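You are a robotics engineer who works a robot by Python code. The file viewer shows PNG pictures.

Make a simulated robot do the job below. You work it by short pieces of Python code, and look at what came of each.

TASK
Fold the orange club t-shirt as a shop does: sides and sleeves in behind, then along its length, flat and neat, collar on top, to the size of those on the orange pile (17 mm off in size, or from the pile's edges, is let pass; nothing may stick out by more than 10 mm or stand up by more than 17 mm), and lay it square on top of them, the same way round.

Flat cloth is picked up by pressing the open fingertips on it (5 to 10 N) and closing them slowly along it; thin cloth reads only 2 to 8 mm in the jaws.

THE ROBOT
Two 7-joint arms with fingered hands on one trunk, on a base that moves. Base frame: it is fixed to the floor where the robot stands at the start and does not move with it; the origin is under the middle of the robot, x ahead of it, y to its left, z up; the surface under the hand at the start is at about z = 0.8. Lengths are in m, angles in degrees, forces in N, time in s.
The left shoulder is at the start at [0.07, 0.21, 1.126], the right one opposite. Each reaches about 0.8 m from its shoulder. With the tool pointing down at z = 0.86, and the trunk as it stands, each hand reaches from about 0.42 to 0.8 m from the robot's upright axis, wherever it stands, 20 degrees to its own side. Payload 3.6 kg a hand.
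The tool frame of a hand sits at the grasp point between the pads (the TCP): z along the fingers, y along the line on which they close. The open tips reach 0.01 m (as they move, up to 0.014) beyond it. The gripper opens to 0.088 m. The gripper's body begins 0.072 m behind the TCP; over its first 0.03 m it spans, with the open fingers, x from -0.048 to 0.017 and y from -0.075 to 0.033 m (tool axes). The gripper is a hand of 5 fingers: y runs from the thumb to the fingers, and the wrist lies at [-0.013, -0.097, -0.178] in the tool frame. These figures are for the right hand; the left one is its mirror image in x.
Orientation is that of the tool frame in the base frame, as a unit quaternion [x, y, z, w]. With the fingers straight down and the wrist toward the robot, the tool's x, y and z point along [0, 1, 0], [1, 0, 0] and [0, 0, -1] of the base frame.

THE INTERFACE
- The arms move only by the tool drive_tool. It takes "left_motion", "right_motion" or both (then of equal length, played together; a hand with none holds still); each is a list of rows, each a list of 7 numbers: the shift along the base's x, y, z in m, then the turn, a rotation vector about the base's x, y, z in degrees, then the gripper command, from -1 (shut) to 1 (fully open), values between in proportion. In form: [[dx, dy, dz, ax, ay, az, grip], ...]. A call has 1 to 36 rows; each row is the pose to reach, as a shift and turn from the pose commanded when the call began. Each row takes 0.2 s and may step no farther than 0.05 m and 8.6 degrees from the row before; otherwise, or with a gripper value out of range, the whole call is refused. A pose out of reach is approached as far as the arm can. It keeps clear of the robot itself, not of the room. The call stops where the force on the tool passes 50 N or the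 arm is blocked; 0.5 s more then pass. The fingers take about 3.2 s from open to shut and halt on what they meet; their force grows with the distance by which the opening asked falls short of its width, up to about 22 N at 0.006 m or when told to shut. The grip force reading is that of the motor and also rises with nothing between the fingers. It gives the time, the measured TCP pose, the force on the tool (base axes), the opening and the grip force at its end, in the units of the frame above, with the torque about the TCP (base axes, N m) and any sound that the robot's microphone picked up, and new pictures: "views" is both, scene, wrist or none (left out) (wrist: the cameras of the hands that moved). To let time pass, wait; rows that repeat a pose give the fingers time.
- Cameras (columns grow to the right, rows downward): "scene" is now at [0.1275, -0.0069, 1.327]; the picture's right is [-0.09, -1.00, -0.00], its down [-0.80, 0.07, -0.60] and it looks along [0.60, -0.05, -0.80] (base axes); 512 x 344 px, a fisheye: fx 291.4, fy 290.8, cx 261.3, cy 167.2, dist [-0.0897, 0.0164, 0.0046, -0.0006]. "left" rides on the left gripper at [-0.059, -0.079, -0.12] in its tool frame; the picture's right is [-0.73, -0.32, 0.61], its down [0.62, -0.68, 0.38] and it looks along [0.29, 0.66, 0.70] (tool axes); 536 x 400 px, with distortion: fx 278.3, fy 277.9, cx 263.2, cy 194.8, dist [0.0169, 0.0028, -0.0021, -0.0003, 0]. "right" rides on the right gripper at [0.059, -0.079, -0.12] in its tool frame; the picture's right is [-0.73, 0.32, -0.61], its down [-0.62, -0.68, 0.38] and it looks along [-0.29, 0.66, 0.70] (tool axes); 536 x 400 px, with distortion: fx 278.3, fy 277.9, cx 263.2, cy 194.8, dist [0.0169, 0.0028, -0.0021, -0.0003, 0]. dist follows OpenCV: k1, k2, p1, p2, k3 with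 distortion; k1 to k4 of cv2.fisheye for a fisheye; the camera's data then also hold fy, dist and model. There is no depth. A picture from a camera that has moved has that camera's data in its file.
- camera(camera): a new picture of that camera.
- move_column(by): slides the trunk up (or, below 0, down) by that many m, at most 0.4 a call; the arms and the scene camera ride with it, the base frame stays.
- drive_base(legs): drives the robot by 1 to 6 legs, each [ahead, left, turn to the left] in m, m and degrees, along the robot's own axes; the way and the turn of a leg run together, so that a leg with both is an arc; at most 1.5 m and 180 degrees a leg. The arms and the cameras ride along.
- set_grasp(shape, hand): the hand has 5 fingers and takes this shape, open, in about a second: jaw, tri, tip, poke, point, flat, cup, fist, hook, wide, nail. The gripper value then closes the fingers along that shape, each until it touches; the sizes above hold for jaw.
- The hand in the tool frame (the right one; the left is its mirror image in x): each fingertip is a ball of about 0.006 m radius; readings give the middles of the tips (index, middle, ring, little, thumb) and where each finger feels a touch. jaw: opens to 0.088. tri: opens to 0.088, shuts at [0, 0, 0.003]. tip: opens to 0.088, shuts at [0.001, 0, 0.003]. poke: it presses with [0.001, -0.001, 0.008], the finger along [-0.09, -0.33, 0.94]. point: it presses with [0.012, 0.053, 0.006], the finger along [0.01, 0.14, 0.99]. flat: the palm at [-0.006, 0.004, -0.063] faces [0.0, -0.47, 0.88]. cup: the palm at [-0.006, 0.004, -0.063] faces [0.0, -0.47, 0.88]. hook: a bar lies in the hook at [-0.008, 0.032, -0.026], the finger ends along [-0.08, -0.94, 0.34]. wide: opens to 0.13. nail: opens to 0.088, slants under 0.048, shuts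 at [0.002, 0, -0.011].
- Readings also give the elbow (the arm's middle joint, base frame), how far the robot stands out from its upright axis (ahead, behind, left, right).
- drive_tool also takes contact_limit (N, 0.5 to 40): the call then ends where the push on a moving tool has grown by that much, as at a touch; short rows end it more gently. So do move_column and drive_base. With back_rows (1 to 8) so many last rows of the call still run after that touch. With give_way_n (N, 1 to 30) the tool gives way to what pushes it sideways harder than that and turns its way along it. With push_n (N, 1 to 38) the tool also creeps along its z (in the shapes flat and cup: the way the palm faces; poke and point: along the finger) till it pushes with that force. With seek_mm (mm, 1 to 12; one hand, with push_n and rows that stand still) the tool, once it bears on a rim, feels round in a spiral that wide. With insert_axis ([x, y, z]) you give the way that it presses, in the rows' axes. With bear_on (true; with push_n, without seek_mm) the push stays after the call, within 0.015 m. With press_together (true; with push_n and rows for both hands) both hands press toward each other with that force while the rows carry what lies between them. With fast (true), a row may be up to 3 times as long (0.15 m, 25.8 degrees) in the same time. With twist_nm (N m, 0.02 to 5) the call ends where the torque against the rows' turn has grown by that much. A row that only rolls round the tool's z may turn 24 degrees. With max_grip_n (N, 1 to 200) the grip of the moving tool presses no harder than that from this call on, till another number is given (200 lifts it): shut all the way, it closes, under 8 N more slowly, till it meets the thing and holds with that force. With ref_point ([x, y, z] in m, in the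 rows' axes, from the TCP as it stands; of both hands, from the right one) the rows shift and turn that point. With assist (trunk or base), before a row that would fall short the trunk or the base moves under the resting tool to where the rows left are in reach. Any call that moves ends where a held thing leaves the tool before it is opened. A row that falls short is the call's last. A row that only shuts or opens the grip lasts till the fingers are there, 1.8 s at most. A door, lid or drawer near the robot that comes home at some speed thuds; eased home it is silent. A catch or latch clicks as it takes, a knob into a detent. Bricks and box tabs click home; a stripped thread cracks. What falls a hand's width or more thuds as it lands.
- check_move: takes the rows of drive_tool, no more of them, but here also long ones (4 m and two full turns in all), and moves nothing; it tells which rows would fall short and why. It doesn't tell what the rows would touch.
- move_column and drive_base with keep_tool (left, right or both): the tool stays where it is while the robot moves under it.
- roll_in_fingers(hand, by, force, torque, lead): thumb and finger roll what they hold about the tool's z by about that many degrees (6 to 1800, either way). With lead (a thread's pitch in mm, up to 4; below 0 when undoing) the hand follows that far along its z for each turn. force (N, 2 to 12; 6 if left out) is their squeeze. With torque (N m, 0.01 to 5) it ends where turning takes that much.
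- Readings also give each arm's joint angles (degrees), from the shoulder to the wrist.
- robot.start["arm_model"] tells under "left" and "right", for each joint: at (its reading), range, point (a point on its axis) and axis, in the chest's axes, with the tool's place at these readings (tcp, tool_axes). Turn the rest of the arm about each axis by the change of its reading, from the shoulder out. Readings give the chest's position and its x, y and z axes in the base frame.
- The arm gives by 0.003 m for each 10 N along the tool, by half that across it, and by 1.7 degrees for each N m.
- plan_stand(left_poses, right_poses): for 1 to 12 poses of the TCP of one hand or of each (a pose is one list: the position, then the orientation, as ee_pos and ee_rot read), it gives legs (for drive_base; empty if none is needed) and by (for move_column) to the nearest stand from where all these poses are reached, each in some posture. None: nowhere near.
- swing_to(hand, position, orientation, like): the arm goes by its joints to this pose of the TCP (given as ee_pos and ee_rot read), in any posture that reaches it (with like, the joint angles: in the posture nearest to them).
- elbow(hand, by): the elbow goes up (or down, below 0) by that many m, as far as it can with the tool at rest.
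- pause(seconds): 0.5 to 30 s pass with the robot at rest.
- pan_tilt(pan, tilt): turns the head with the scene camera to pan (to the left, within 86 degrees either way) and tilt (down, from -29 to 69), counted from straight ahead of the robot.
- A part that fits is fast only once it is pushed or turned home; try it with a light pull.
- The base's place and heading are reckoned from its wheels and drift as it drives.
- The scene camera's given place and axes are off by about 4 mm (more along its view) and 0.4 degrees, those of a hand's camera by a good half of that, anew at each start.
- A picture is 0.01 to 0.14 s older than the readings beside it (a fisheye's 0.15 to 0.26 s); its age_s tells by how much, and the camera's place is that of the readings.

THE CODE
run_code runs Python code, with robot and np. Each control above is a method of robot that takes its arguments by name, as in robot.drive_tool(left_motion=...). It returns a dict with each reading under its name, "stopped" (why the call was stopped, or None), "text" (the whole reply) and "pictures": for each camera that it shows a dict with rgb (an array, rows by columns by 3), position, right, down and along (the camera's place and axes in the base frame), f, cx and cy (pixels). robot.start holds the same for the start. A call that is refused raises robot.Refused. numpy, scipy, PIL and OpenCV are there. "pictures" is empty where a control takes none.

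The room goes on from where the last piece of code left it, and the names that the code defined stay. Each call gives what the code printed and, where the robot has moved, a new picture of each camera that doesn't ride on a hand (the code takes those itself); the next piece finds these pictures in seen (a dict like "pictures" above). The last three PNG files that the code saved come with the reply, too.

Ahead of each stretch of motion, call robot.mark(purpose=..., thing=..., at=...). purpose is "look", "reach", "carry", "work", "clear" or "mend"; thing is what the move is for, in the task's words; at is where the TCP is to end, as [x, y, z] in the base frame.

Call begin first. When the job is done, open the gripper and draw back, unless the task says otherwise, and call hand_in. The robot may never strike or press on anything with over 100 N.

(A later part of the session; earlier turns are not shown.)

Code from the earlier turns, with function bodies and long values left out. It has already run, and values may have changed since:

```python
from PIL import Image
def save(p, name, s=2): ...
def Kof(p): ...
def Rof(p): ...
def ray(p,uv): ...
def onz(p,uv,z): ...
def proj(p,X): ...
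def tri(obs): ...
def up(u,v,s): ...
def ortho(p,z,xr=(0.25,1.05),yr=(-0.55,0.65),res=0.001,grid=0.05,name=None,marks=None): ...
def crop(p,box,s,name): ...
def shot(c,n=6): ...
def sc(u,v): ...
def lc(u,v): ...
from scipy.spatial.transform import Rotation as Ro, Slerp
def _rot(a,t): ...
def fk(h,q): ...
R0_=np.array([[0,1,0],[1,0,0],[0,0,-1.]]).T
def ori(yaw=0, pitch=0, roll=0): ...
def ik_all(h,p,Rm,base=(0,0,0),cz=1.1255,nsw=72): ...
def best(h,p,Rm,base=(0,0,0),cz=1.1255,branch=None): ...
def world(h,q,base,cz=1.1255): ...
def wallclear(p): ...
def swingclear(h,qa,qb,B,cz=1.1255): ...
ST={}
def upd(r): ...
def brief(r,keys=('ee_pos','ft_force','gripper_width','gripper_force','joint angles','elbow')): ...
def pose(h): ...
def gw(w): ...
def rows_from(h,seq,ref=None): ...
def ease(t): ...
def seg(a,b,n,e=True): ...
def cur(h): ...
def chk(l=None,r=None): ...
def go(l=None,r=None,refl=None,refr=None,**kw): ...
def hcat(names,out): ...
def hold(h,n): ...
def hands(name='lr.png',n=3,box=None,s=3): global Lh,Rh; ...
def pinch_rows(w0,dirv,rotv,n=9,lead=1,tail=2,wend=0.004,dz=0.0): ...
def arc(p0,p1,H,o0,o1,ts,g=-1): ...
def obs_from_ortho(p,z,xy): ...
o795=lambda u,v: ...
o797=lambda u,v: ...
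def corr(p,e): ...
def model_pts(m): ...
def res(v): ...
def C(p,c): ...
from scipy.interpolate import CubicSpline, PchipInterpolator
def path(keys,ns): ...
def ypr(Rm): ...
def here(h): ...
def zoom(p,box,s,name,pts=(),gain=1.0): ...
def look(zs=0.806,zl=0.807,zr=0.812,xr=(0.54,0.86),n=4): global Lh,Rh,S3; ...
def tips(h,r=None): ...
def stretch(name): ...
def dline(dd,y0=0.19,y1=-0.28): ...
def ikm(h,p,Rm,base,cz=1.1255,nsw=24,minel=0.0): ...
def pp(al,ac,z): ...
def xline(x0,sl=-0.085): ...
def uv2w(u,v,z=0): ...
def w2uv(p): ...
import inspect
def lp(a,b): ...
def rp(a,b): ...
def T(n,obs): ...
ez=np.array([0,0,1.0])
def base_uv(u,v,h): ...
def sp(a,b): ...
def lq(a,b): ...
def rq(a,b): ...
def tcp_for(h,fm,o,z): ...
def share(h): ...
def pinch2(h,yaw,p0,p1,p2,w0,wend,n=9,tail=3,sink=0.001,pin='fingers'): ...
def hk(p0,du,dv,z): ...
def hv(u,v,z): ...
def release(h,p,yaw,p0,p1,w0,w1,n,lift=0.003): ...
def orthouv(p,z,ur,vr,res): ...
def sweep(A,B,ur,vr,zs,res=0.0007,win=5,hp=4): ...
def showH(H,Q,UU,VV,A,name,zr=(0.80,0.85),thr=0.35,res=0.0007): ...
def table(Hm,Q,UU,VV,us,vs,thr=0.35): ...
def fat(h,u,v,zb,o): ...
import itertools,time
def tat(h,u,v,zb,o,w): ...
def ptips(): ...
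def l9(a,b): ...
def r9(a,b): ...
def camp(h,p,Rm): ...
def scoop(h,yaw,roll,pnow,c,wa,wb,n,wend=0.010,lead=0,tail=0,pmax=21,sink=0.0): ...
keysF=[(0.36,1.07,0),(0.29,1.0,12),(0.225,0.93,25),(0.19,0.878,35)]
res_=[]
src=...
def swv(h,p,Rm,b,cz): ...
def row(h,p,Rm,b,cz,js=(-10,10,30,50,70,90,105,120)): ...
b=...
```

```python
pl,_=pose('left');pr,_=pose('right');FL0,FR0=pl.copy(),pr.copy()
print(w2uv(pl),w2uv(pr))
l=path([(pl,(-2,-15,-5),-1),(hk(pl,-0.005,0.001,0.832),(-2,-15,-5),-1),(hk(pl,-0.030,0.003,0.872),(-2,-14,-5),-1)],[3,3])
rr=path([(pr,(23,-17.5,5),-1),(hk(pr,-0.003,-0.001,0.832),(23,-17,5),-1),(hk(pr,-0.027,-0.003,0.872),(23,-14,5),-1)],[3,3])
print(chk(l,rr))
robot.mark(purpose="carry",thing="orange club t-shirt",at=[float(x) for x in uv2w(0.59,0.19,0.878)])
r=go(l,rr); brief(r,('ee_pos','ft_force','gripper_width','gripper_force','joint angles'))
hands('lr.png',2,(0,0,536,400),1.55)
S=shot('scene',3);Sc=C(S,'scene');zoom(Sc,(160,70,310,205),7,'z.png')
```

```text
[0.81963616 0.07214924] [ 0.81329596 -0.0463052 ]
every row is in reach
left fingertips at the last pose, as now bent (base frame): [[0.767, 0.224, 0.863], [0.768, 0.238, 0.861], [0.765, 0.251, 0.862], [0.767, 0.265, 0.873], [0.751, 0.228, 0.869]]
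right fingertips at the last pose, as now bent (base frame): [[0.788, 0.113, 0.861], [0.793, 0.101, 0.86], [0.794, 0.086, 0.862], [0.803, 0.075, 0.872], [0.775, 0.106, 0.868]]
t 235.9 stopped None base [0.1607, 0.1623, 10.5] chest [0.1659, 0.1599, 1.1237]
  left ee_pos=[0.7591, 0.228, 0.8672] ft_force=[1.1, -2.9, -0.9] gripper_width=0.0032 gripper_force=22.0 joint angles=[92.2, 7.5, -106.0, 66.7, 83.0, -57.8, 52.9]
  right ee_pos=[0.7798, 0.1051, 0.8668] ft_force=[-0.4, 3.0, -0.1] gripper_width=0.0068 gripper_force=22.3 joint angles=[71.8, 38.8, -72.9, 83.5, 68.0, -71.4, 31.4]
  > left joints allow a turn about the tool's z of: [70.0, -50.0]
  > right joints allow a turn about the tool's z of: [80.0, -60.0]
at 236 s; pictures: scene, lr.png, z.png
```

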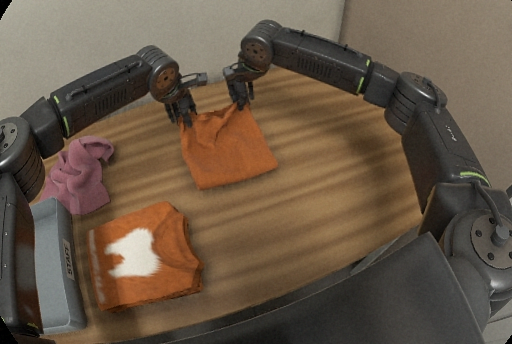

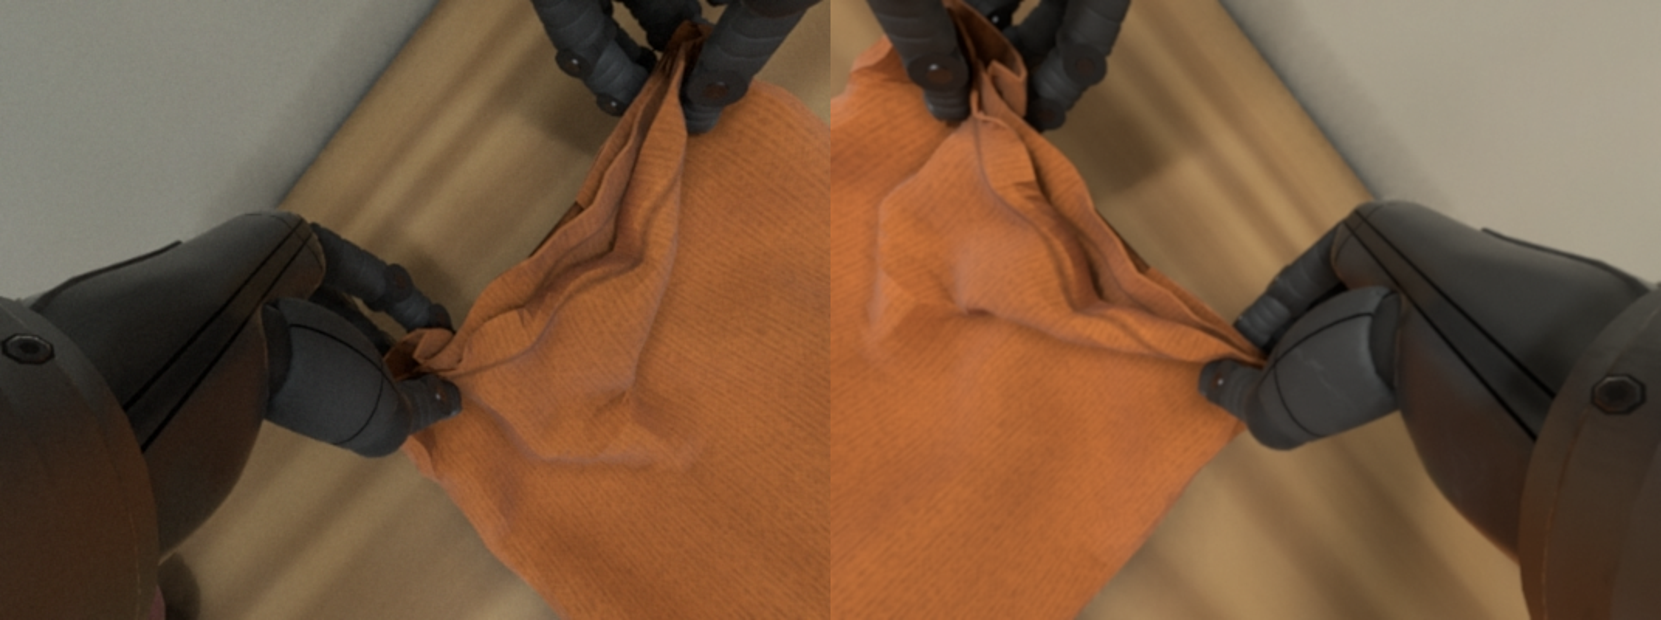

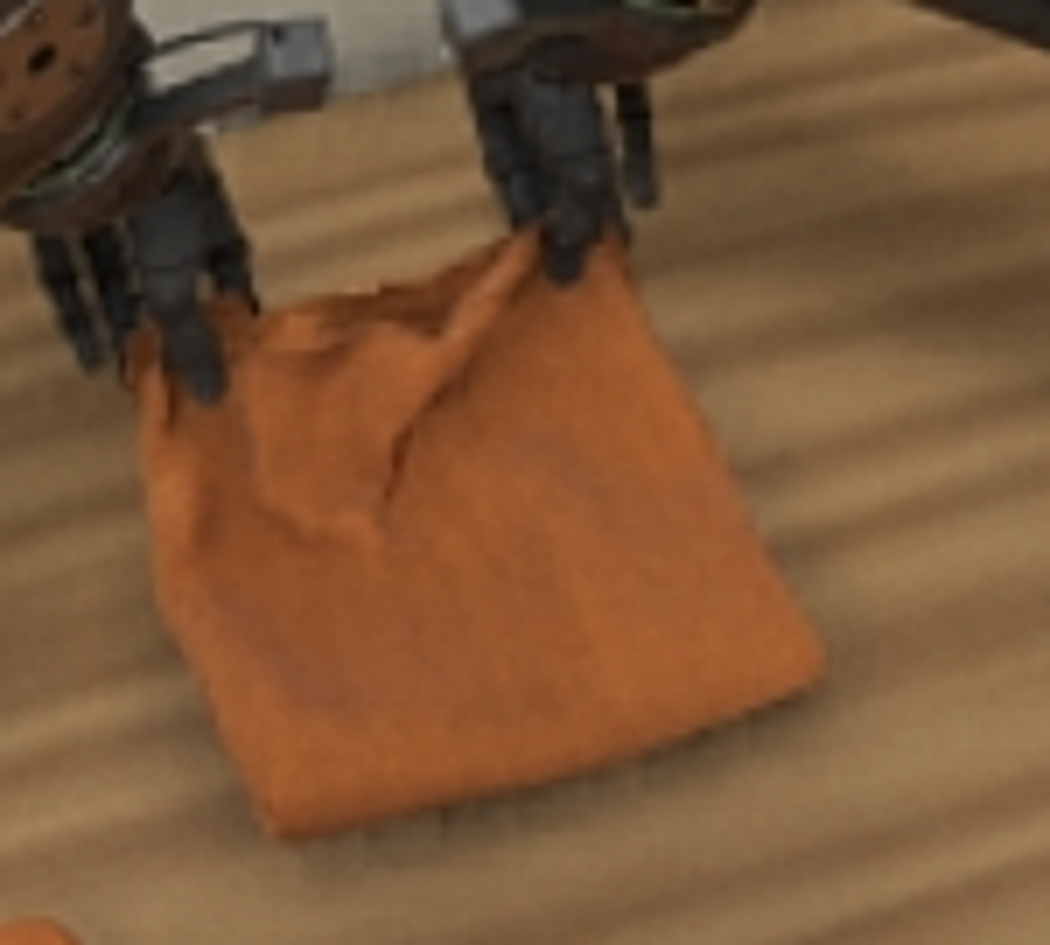

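```python
pl,_=pose('left');pr,_=pose('right');print(w2uv(pl),w2uv(pr))
l=path([(pl,(-2,-14,-5),-1),(hk(pl,-0.022,-0.0022,0.892),(-2,-11,-5),-1),(hk(pl,-0.092,-0.0025,0.965),(-3,-3,-5),-1)],[2,7])
rr=path([(pr,(23,-14,5),-1),(hk(pr,-0.021,0.0022,0.892),(23,-11,5),-1),(hk(pr,-0.089,0.0025,0.965),(23,-3,5),-1)],[2,7])
print(chk(l,rr))
r=go(l,rr); brief(r,('ee_pos','ft_force','gripper_width','gripper_force','joint angles','elbow'))
hands('lr.png',2,(0,0,536,400),1.55)
S=shot('scene',3);Sc=C(S,'scene');zoom(Sc,(150,60,320,215),6,'z.png')
```

```text
[0.78906146 0.0747932 ] [ 0.78527148 -0.04977974]
every row is in reach
left fingertips at the last pose, as now bent (base frame): [[0.674, 0.196, 0.963], [0.679, 0.218, 0.961], [0.674, 0.232, 0.962], [0.675, 0.245, 0.972], [0.661, 0.206, 0.964]]
right fingertips at the last pose, as now bent (base frame): [[0.702, 0.095, 0.961], [0.705, 0.085, 0.96], [0.705, 0.07, 0.963], [0.712, 0.058, 0.972], [0.688, 0.091, 0.965]]
t 238.2 stopped None base [0.1607, 0.1623, 10.5] chest [0.1654, 0.1598, 1.1228]
  left ee_pos=[0.6697, 0.2082, 0.9648] ft_force=[0.0, -0.4, 0.0] gripper_width=0.0 gripper_force=22.2 joint angles=[108.0, 18.5, -105.8, 104.4, 70.4, -62.6, 81.9] elbow=[0.462, 0.502, 1.208]
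  right ee_pos=[0.692, 0.0901, 0.9653] ft_force=[0.1, 1.6, -0.2] gripper_width=0.003 gripper_force=22.2 joint angles=[85.1, 56.7, -79.3, 118.3, 67.4, -71.8, 53.1] elbow=[0.502, -0.235, 1.112]
  > left joints allow a turn about the tool's z of: [110.0, -80.0]
  > right joints allow a turn about the tool's z of: [100.0, -100.0]
at 239 s; pictures: scene, lr.png, z.png
```

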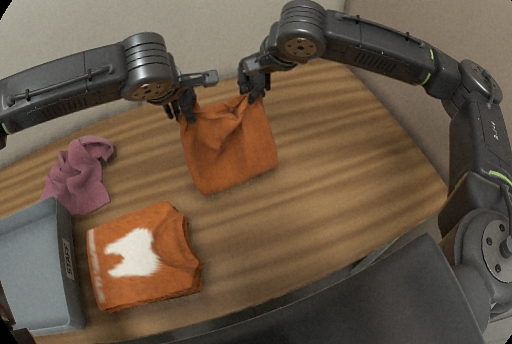

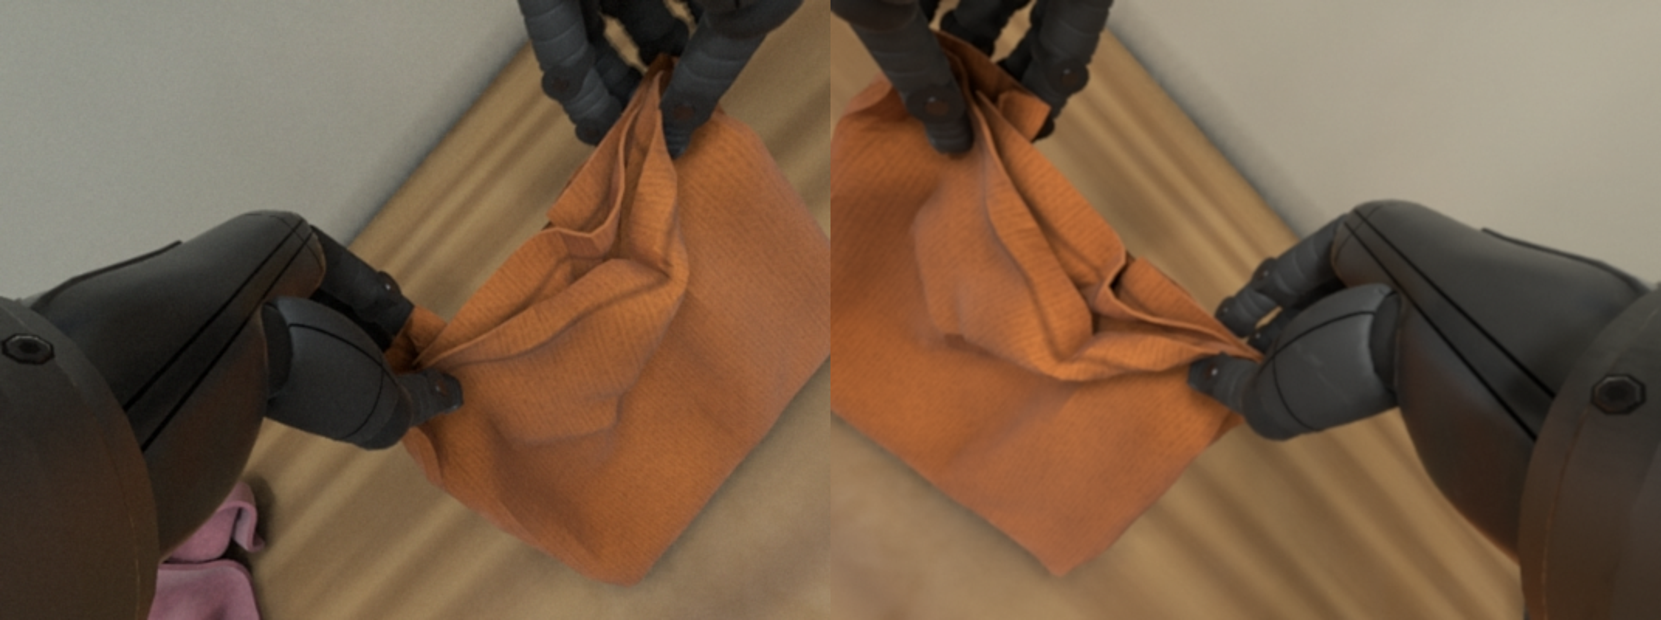

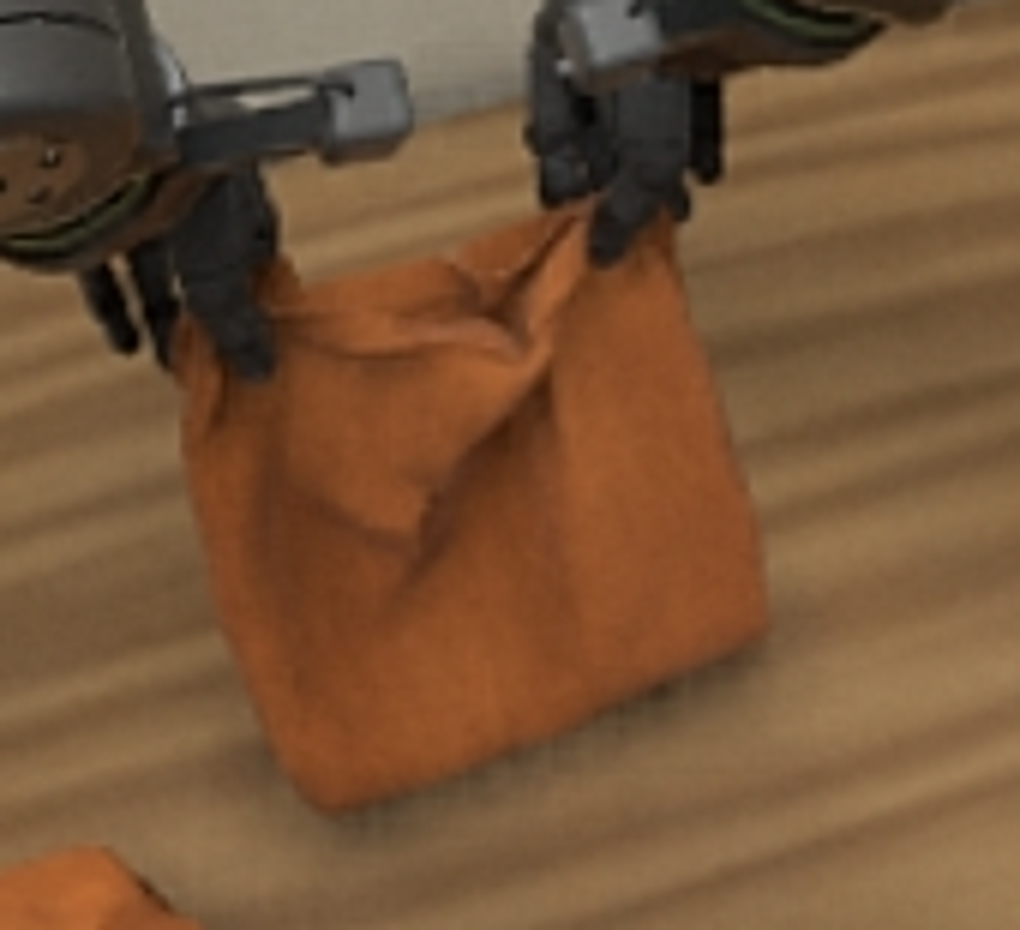

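```python
r=upd(robot.move_column(by=0.26)); brief(r,('ee_pos','ft_force','gripper_width','gripper_force','elbow'))
hands('lr.png',1,(0,0,536,400),1.55)
S=shot('scene',1);Sc=C(S,'scene');zoom(Sc,(150,60,320,235),5,'z.png')
```

```text
t 242.4 stopped None base [0.1607, 0.1623, 10.5] chest [0.166, 0.1595, 1.3834]
  left ee_pos=[0.6695, 0.2079, 1.2242] ft_force=[0.3, 0.0, -0.8] gripper_width=0.0 gripper_force=21.7 elbow=[0.461, 0.502, 1.47]
  right ee_pos=[0.6925, 0.0887, 1.224] ft_force=[-0.2, 1.4, -0.4] gripper_width=0.0018 gripper_force=21.8 elbow=[0.502, -0.236, 1.371]
at 243 s; pictures: scene, lr.png, z.png
```

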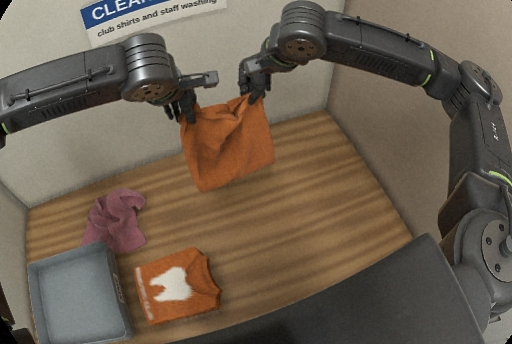

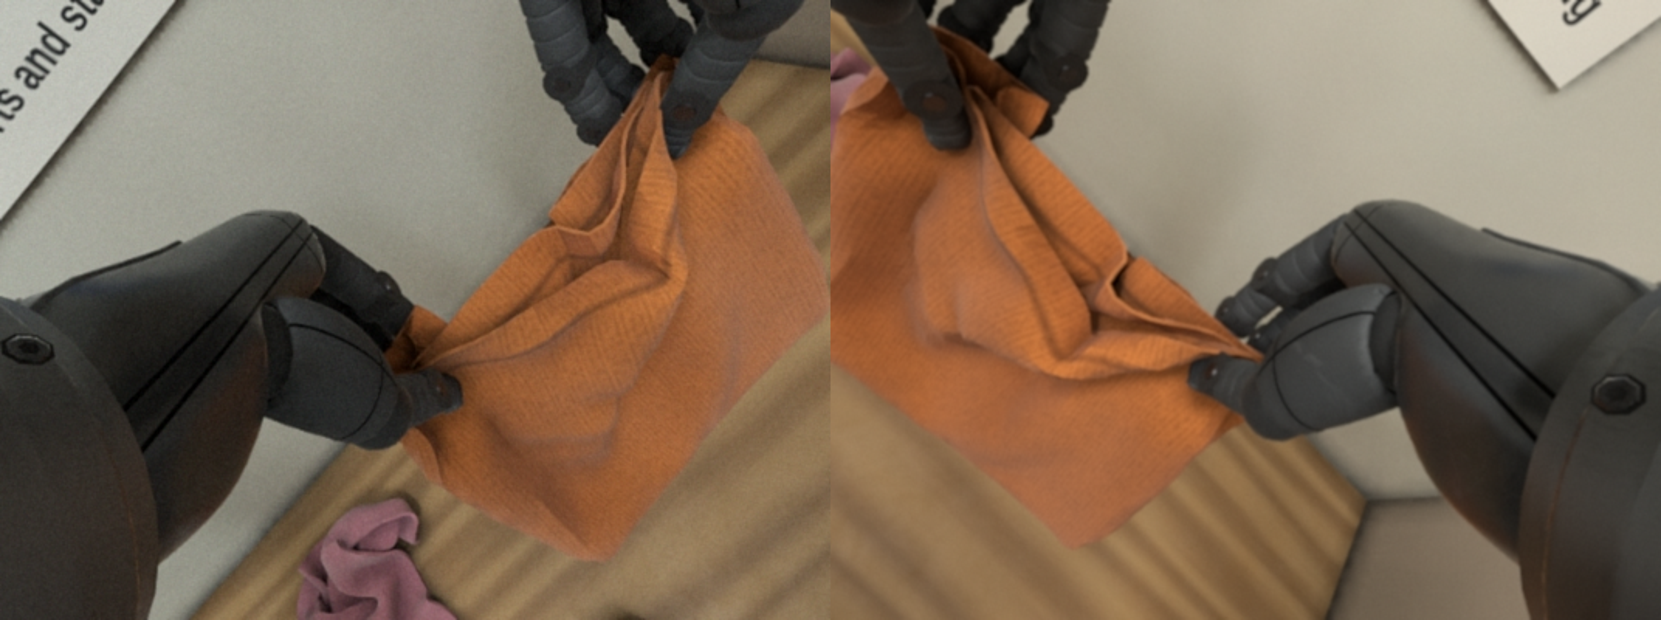

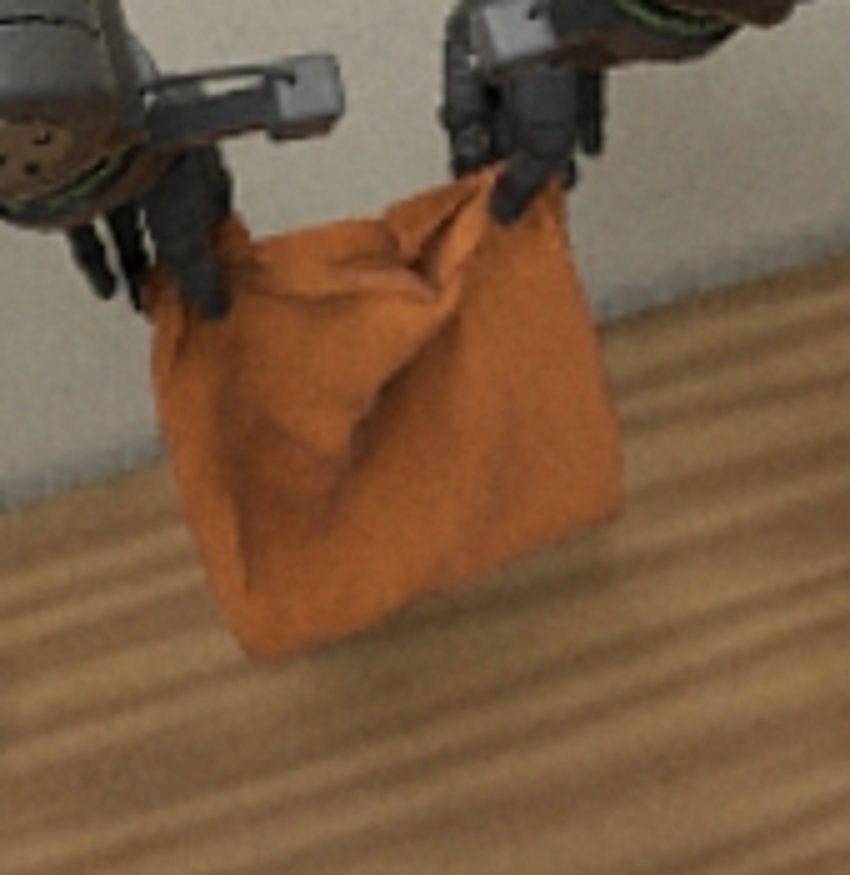

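```python
r=upd(robot.drive_base(legs=[[-0.1405,-0.189,57.5]])); brief(r,('ee_pos','ft_force','gripper_width','gripper_force','elbow'))
print(np.round(w2uv(pose('left')[0]),4),np.round(w2uv(pose('right')[0]),4),np.round(w2uv(ST['robot x, y, heading']),4))
hands('lr.png',1,(0,0,536,400),1.55)
S=shot('scene',2);Sc=C(S,'scene');zoom(Sc,(120,60,360,280),4,'z.png')
```

```text
t 245.7 stopped None base [0.1701, -0.0635, 67.8] chest [0.1751, -0.0611, 1.3834]
  left ee_pos=[0.4064, 0.389, 1.2249] ft_force=[0.5, 0.2, -0.1] gripper_width=0.0 gripper_force=22.0 elbow=[0.046, 0.372, 1.471]
  right ee_pos=[0.5192, 0.3439, 1.2245] ft_force=[-1.6, 0.1, 0.4] gripper_width=0.0004 gripper_force=21.8 elbow=[0.689, 0.008, 1.371]
[0.4748 0.3018] [0.5765 0.2355] [ 0.1544 -0.0956]
at 246 s; pictures: scene, lr.png, z.png
```

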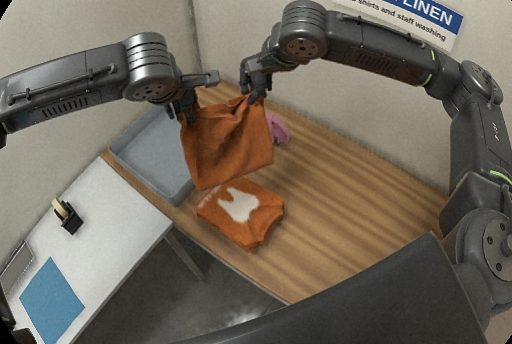

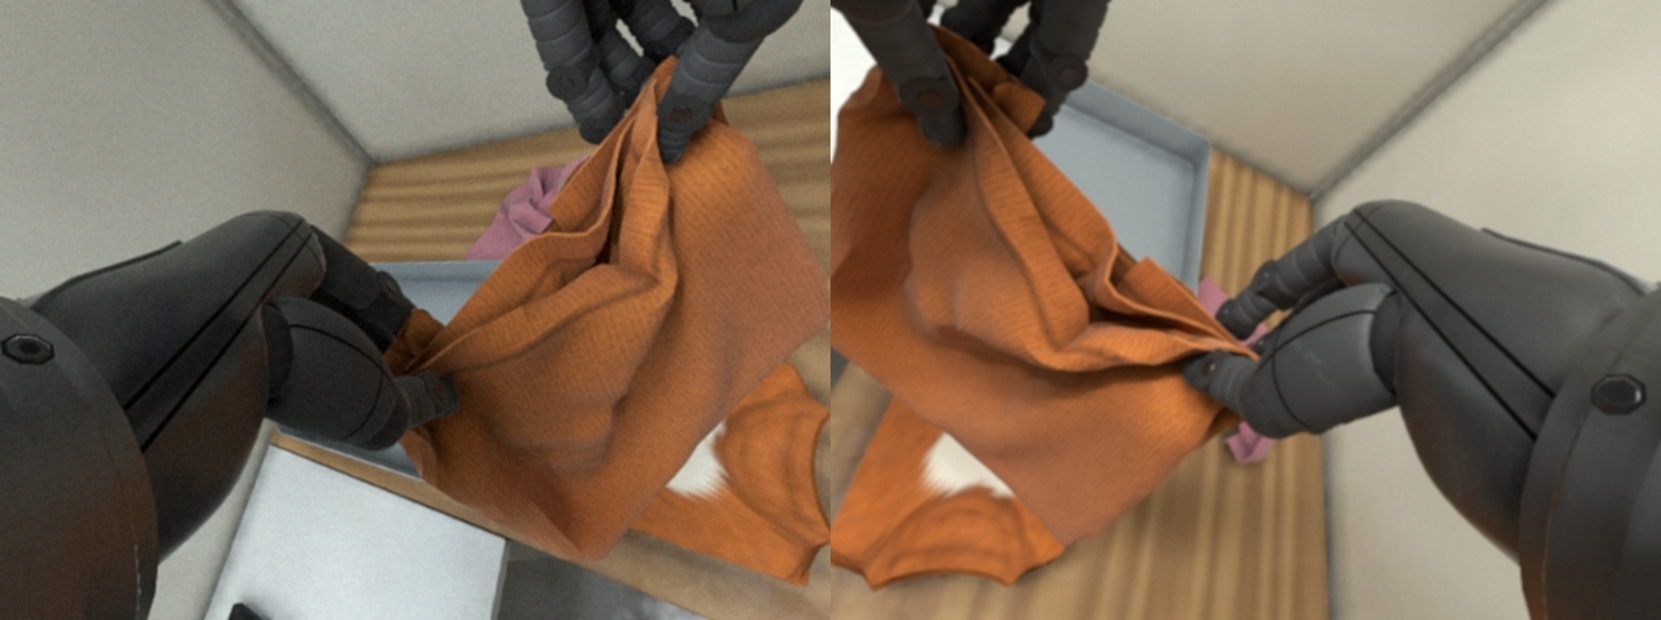

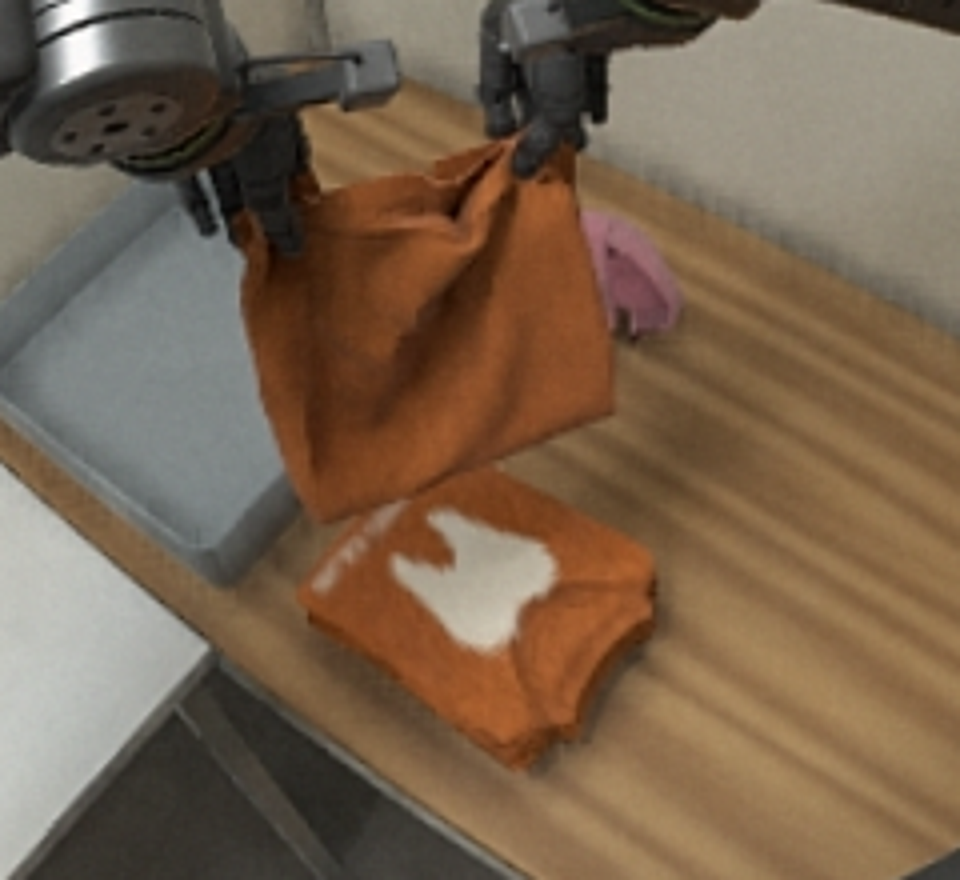

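```python
S=shot('scene',8);Sc=C(S,'scene');Lh=shot('left',4);Rh=shot('right',4);Lc=C(Lh,'left');Rc=C(Rh,'right')
SP,LP,RP=Sc,Lc,Rc
zoom(Sc,(185,150,295,260),9,'z.png')
old=[(0.361,0.445),(0.532,0.478),(0.577,0.29),(0.54,0.257),(0.44,0.237),(0.398,0.255)]
ortho(Sc,0.845,(0.30,0.65),(0.18,0.55),0.0004,0.025,'o.png',marks=[old])
a=Image.fromarray(Lh['rgb']).crop((336,200,536,400)).resize((800,800),Image.BICUBIC);b=Image.fromarray(Rh['rgb']).crop((0,200,200,400)).resize((800,800),Image.BICUBIC)
o=Image.new('RGB',(1600,800));o.paste(a,(0,0));o.paste(b,(800,0));o.save('lr.png')
```

```text
at 246 s; pictures: z.png, o.png, lr.png
```

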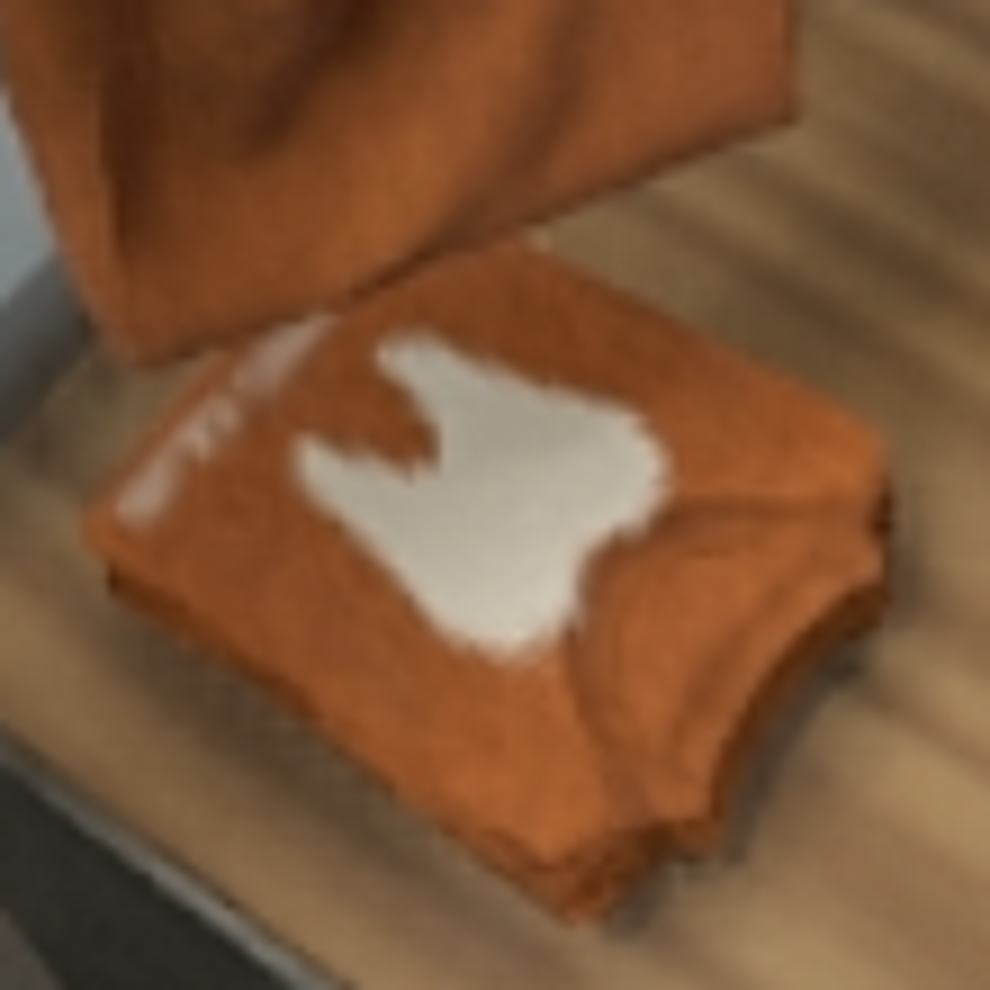

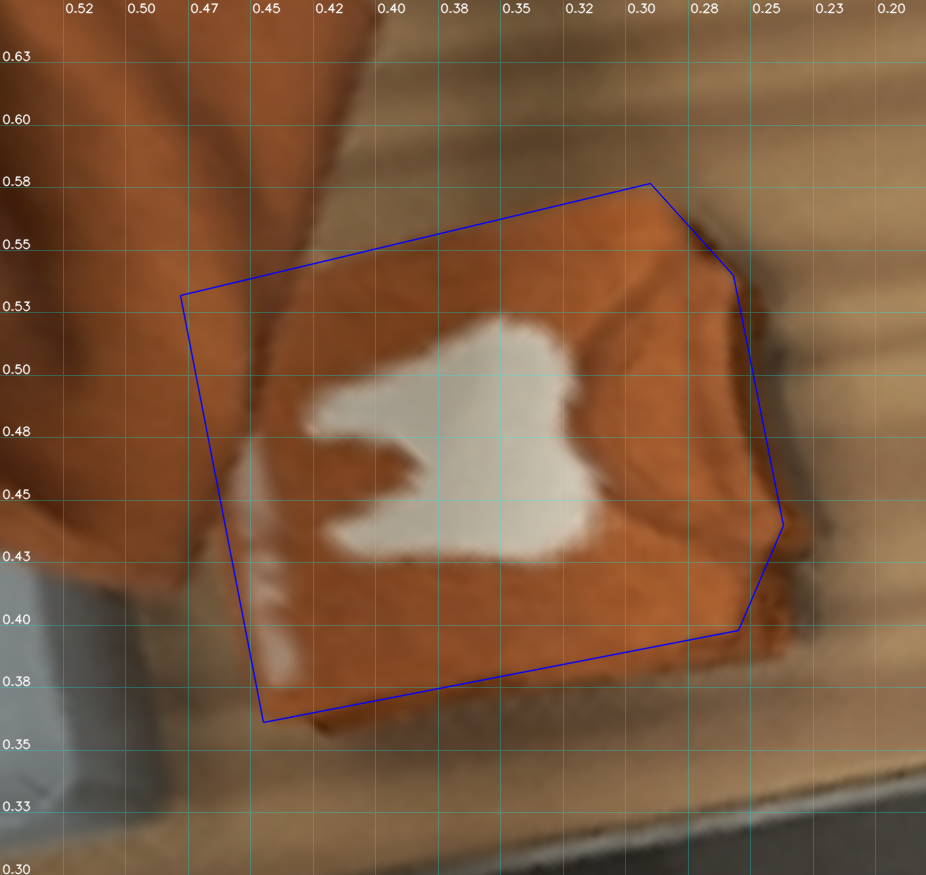

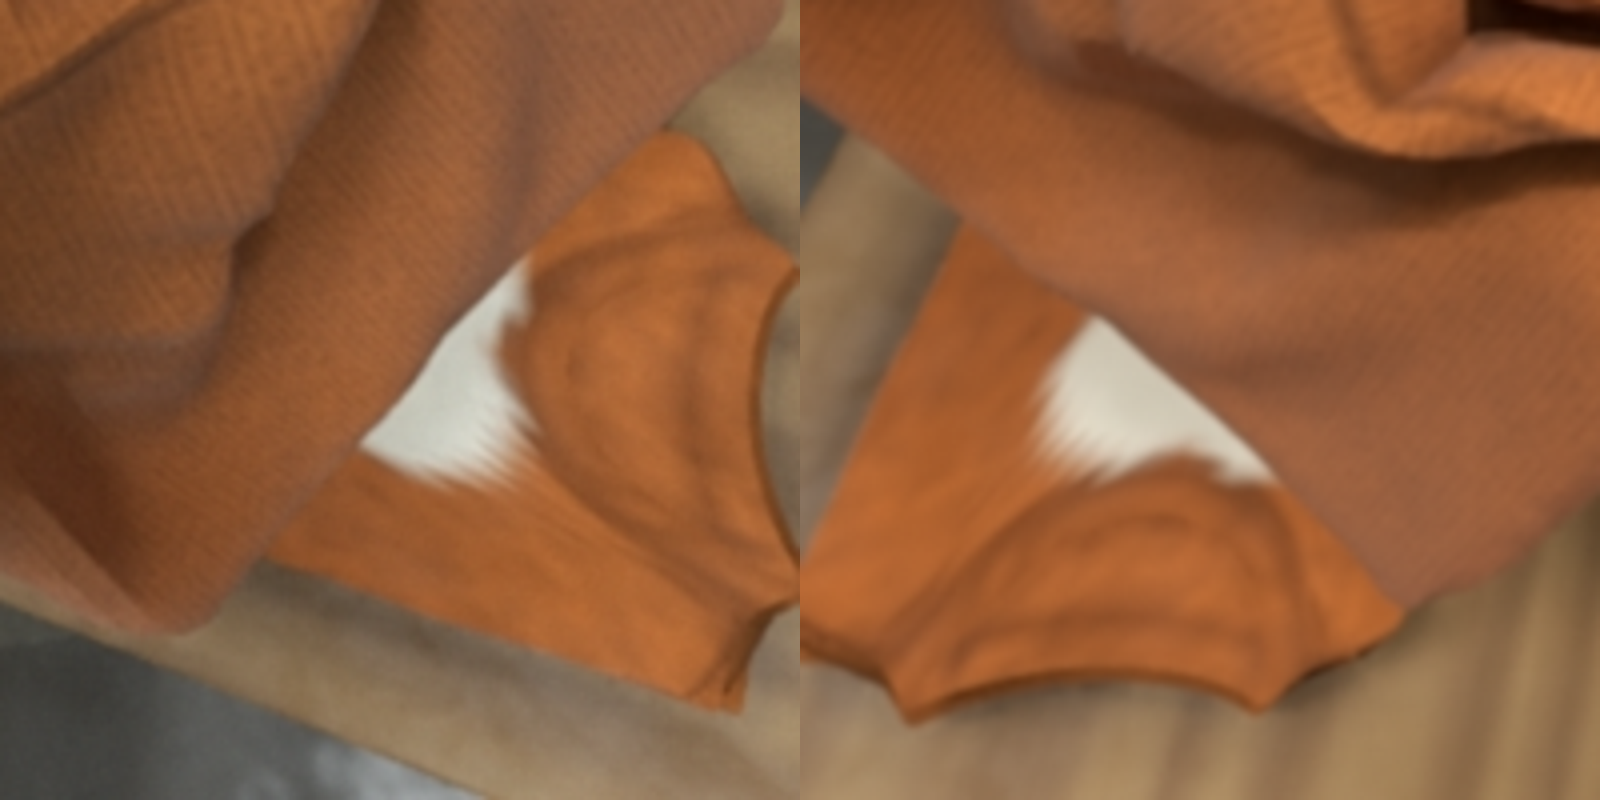

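```python
def s9(a,b): return (185+(a+0.5)/9-0.5,150+(b+0.5)/9-0.5)
def l4(a,b): return (336+(a+0.5)/4-0.5,200+(b+0.5)/4-0.5)
def r4(a,b): return ((a-800+0.5)/4-0.5,200+(b+0.5)/4-0.5)
Bn=T('packet near corner',[(Sc,s9(142,362)),(Lc,l4(175,630))])
Bf=T('packet far corner',[(Sc,s9(795,115)),(Lc,l4(780,25)),(Rc,r4(1410,603))])
T('pile near tip',[(Sc,s9(712,818)),(Rc,r4(912,718))])
T('pile far tip',[(Sc,s9(882,572)),(Rc,r4(1260,708))])
T('pile near shoulder',[(Sc,s9(548,865)),(Lc,l4(690,690))])
T('pile far shoulder',[(Sc,s9(882,440)),(Lc,l4(690,135))])
for n,q in (('fold near',(85,528)),('fold mid',(225,352))):
    P=np.ravel(onz(Sc,s9(*q),0.838));print(n,np.round(P,4),np.round(w2uv(P),4))
pl,_=pose('left');pr,_=pose('right')
ax=(pr-pl);ax[2]=0;print('sep',np.linalg.norm(ax),np.degrees(np.arctan2(ax[1],ax[0])));ax/=np.linalg.norm(ax);nf=np.cross(ez,ax);cm=(pl+pr)/2
for B in (Bn,Bf): print(np.round([(B-cm)@ax,(B-cm)@nf,(B-cm)[2]],4))
```

```text
packet near corner [0.3634 0.3496 1.0673] uv [0.4249 0.2716] [0.0028, 0.0028]
packet far corner [0.5196 0.2871 1.0769] uv [0.5658 0.1797] [0.0006, 0.0002, 0.0007]
pile near tip [0.4397 0.2312 0.8537] uv [0.4765 0.1405] [0.0005, 0.0005]
pile far tip [0.5334 0.2521 0.8575] uv [0.5725 0.1427] [0.0007, 0.0007]
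pile near shoulder [0.3947 0.2544 0.8514] uv [0.4369 0.1721] [0.0004, 0.0004]
pile far shoulder [0.571  0.2878 0.8476] uv [0.6163 0.1703] [0.0013, 0.0013]
fold near [0.3655 0.4467 0.838 ] [0.446  0.3664]
fold mid [0.4423 0.4668 0.838 ] [0.5252 0.371 ]
sep 0.12148189165468244 -21.792651342196088
[-0.086  -0.0525 -0.1574]
[ 0.0822 -0.0526 -0.1478]
at 246 s; pictures: none, as the robot has not moved
```

```python
b=(0.1751,-0.0611,67.8);cz=1.3834
def ypr(h):
    Rm=pose(h)[1]@R0_.T;e=Ro.from_matrix(Rm).as_euler('ZXY',degrees=True);return (round(e[0],1),round(-e[2],1),round(e[1],1))
print(ypr('left'),ypr('right'),ST['left_joint angles'],ST['right_joint angles'])
UC=0.528;HS=0.0602
for y in (62,70):
  for v,z,pt in ((0.375,1.06,15),(0.375,1.06,25),(0.36,1.025,25),(0.31,1.0,28),(0.26,0.965,30),(0.22,0.925,32),(0.195,0.885,35)):
    print('L',y,v,pt,row('left',uv2w(UC-HS,v,z),ori(y,pt,-8),b,cz),'| R',row('right',uv2w(UC+HS,v,z),ori(110,pt,5),b,cz))
```

```text
(np.float64(54.2), np.float64(-2.9), np.float64(-5.0)) (np.float64(79.9), np.float64(-3.4), np.float64(4.9)) [108.4, 18.5, -106.4, 104.6, 70.7, -62.0, 82.1] [84.7, 56.7, -79.0, 118.2, 67.3, -71.9, 52.9]
L 62 0.375 15  -99  -12   13   15   19   22    1  -99 | R  -99  -99  -99   41   55   17  -18  -99
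L 62 0.375 25  -99   16   20   16   15   16   -6  -99 | R  -99  -99   32   58   50    6  -99  -99
L 62 0.36 25  -99   22   22   17   15    9  -22  -99 | R  -99  -99   42   57   -5    4  -99  -99
L 62 0.31 28  -11   29   18   10    5   -2  -99  -99 | R  -99  -99   61   26   -7   -5  -99  -99
L 62 0.26 30   10   27   13    3   -3  -22  -99  -99 | R  -99   50   21    5   -6  -25  -99  -99
L 62 0.22 32   14   25    9   -3   -7  -99  -99  -99 | R  -99   33    9   -2   -7  -99  -99  -99
L 62 0.195 35   12   24    6   -6  -99  -99  -99  -99 | R  -99    1   12   -3  -17  -99  -99  -99
L 70 0.375 15  -99   -2    8    7   10   17    2  -99 | R  -99  -99  -99   41   55   17  -18  -99
L 70 0.375 25  -99   14   12    7    6    9   -5  -99 | R  -99  -99   32   58   50    6  -99  -99
L 70 0.36 25  -99   19   14    8    6    8  -21  -99 | R  -99  -99   42   57   -5    4  -99  -99
L 70 0.31 28  -30   23    9    1   -3   -2  -99  -99 | R  -99  -99   61   26   -7   -5  -99  -99
L 70 0.26 30    7   19    4   -6   -9  -23  -99  -99 | R  -99   50   21    5   -6  -25  -99  -99
L 70 0.22 32   10   17    1  -10   -9  -99  -99  -99 | R  -99   33    9   -2   -7  -99  -99  -99
L 70 0.195 35    7   16   -1  -11  -99  -99  -99  -99 | R  -99    1   12   -3  -17  -99  -99  -99
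at 246 s; pictures: none, as the robot has not moved
```

```python
def pair(keys,ns):
    """keys: (uc,vc,z,axis deg,half sep,yawL,yawR,pitch,rollL,rollR,dvL)"""
    t=np.r_[0,np.cumsum(ns)];X=PchipInterpolator(t,np.array(keys,float))(np.arange(1,t[-1]+1));L=[];R=[]
    for uc,vc,z,a,hs,yl,yr,pt,rl,rr_ in X:
        d=np.array([np.cos(np.radians(a)),np.sin(np.radians(a))])*hs
        L.append((uv2w(uc-d[0],vc-d[1],z),ori(yl,pt,rl),-1));R.append((uv2w(uc+d[0],vc+d[1],z),ori(yr,pt,rr_),-1))
    return L,R
def pkey():
    a=w2uv(pose('left')[0]);c=w2uv(pose('right')[0]);yl=ypr('left');yr=ypr('right')
    return [*(a+c)/2,(pose('left')[0][2]+pose('right')[0][2])/2,np.degrees(np.arctan2(*(c-a)[::-1])),np.linalg.norm(c-a)/2,yl[0],yr[0],(yl[1]+yr[1])/2,yl[2],yr[2]]
k0=pkey();print(np.round(k0,4))
k1=[UC,0.372,1.058,0,HS,68,110,20,-7,5]
km=list((np.array(k0)+np.array(k1))/2);km[1]+=0.012;km[2]+=0.012;km[3]+=3
N=16
ks=[np.array(k0)+(np.array(k1)-np.array(k0))*ease(i/N) for i in range(N+1)]
for i,k in enumerate(ks): k[2]+=0.015*np.sin(np.pi*i/N)
l,rr=pair(ks,[1]*N)
print(chk(l,rr))
```

```text
[ 5.25600e-01  2.68600e-01  1.22470e+00 -3.30958e+01  6.07000e-02
  5.42000e+01  7.99000e+01 -3.15000e+00 -5.00000e+00  4.90000e+00]
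every row is in reach
left fingertips at the last pose, as now bent (base frame): [[0.396, 0.462, 1.058], [0.381, 0.468, 1.057], [0.365, 0.466, 1.055], [0.35, 0.467, 1.064], [0.384, 0.45, 1.054]]
right fingertips at the last pose, as now bent (base frame): [[0.492, 0.488, 1.058], [0.511, 0.488, 1.056], [0.525, 0.487, 1.056], [0.538, 0.491, 1.065], [0.495, 0.474, 1.057]]
at 246 s; pictures: scene
```

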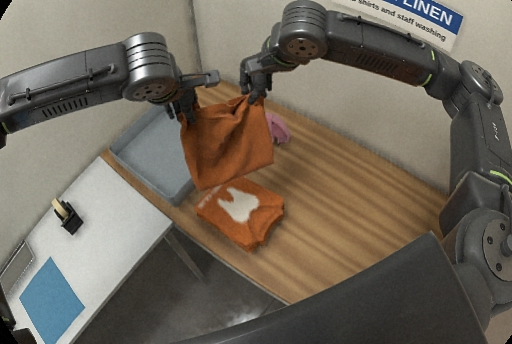

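```python
r=go(l,rr); brief(r,('ee_pos','ft_force','gripper_width','gripper_force','joint angles','elbow'))
print(np.round(pkey(),4))
hands('lr.png',2,(0,0,536,400),1.55);Lc=C(Lh,'left');Rc=C(Rh,'right')
S=shot('scene',3);Sc=C(S,'scene');zoom(Sc,(150,100,310,260),6,'z.png')
```

```text
t 250.1 stopped None base [0.1701, -0.0634, 67.7] chest [0.1748, -0.0606, 1.3836]
  left ee_pos=[0.3855, 0.4554, 1.058] ft_force=[-0.1, 1.3, 1.1] gripper_width=0.0 gripper_force=22.1 joint angles=[85.0, 16.9, -120.3, 100.2, 14.9, -69.2, 121.3] elbow=[0.056, 0.38, 1.343]
  right ee_pos=[0.504, 0.4801, 1.0575] ft_force=[-1.8, -1.9, 0.1] gripper_width=0.0 gripper_force=21.9 joint angles=[66.3, 39.7, -88.3, 79.1, 86.3, -16.6, -8.0] elbow=[0.642, 0.072, 1.282]
  > left joints allow a turn about the tool's z of: [360.0, -80.0]
  > right joints allow a turn about the tool's z of: [0.0, 0.0]
[ 5.2780e-01  3.7150e-01  1.0578e+00  4.7090e-01  6.0500e-02  6.7800e+01
  1.1020e+02  1.9950e+01 -6.9000e+00  5.0000e+00]
at 251 s; pictures: scene, lr.png, z.png
```

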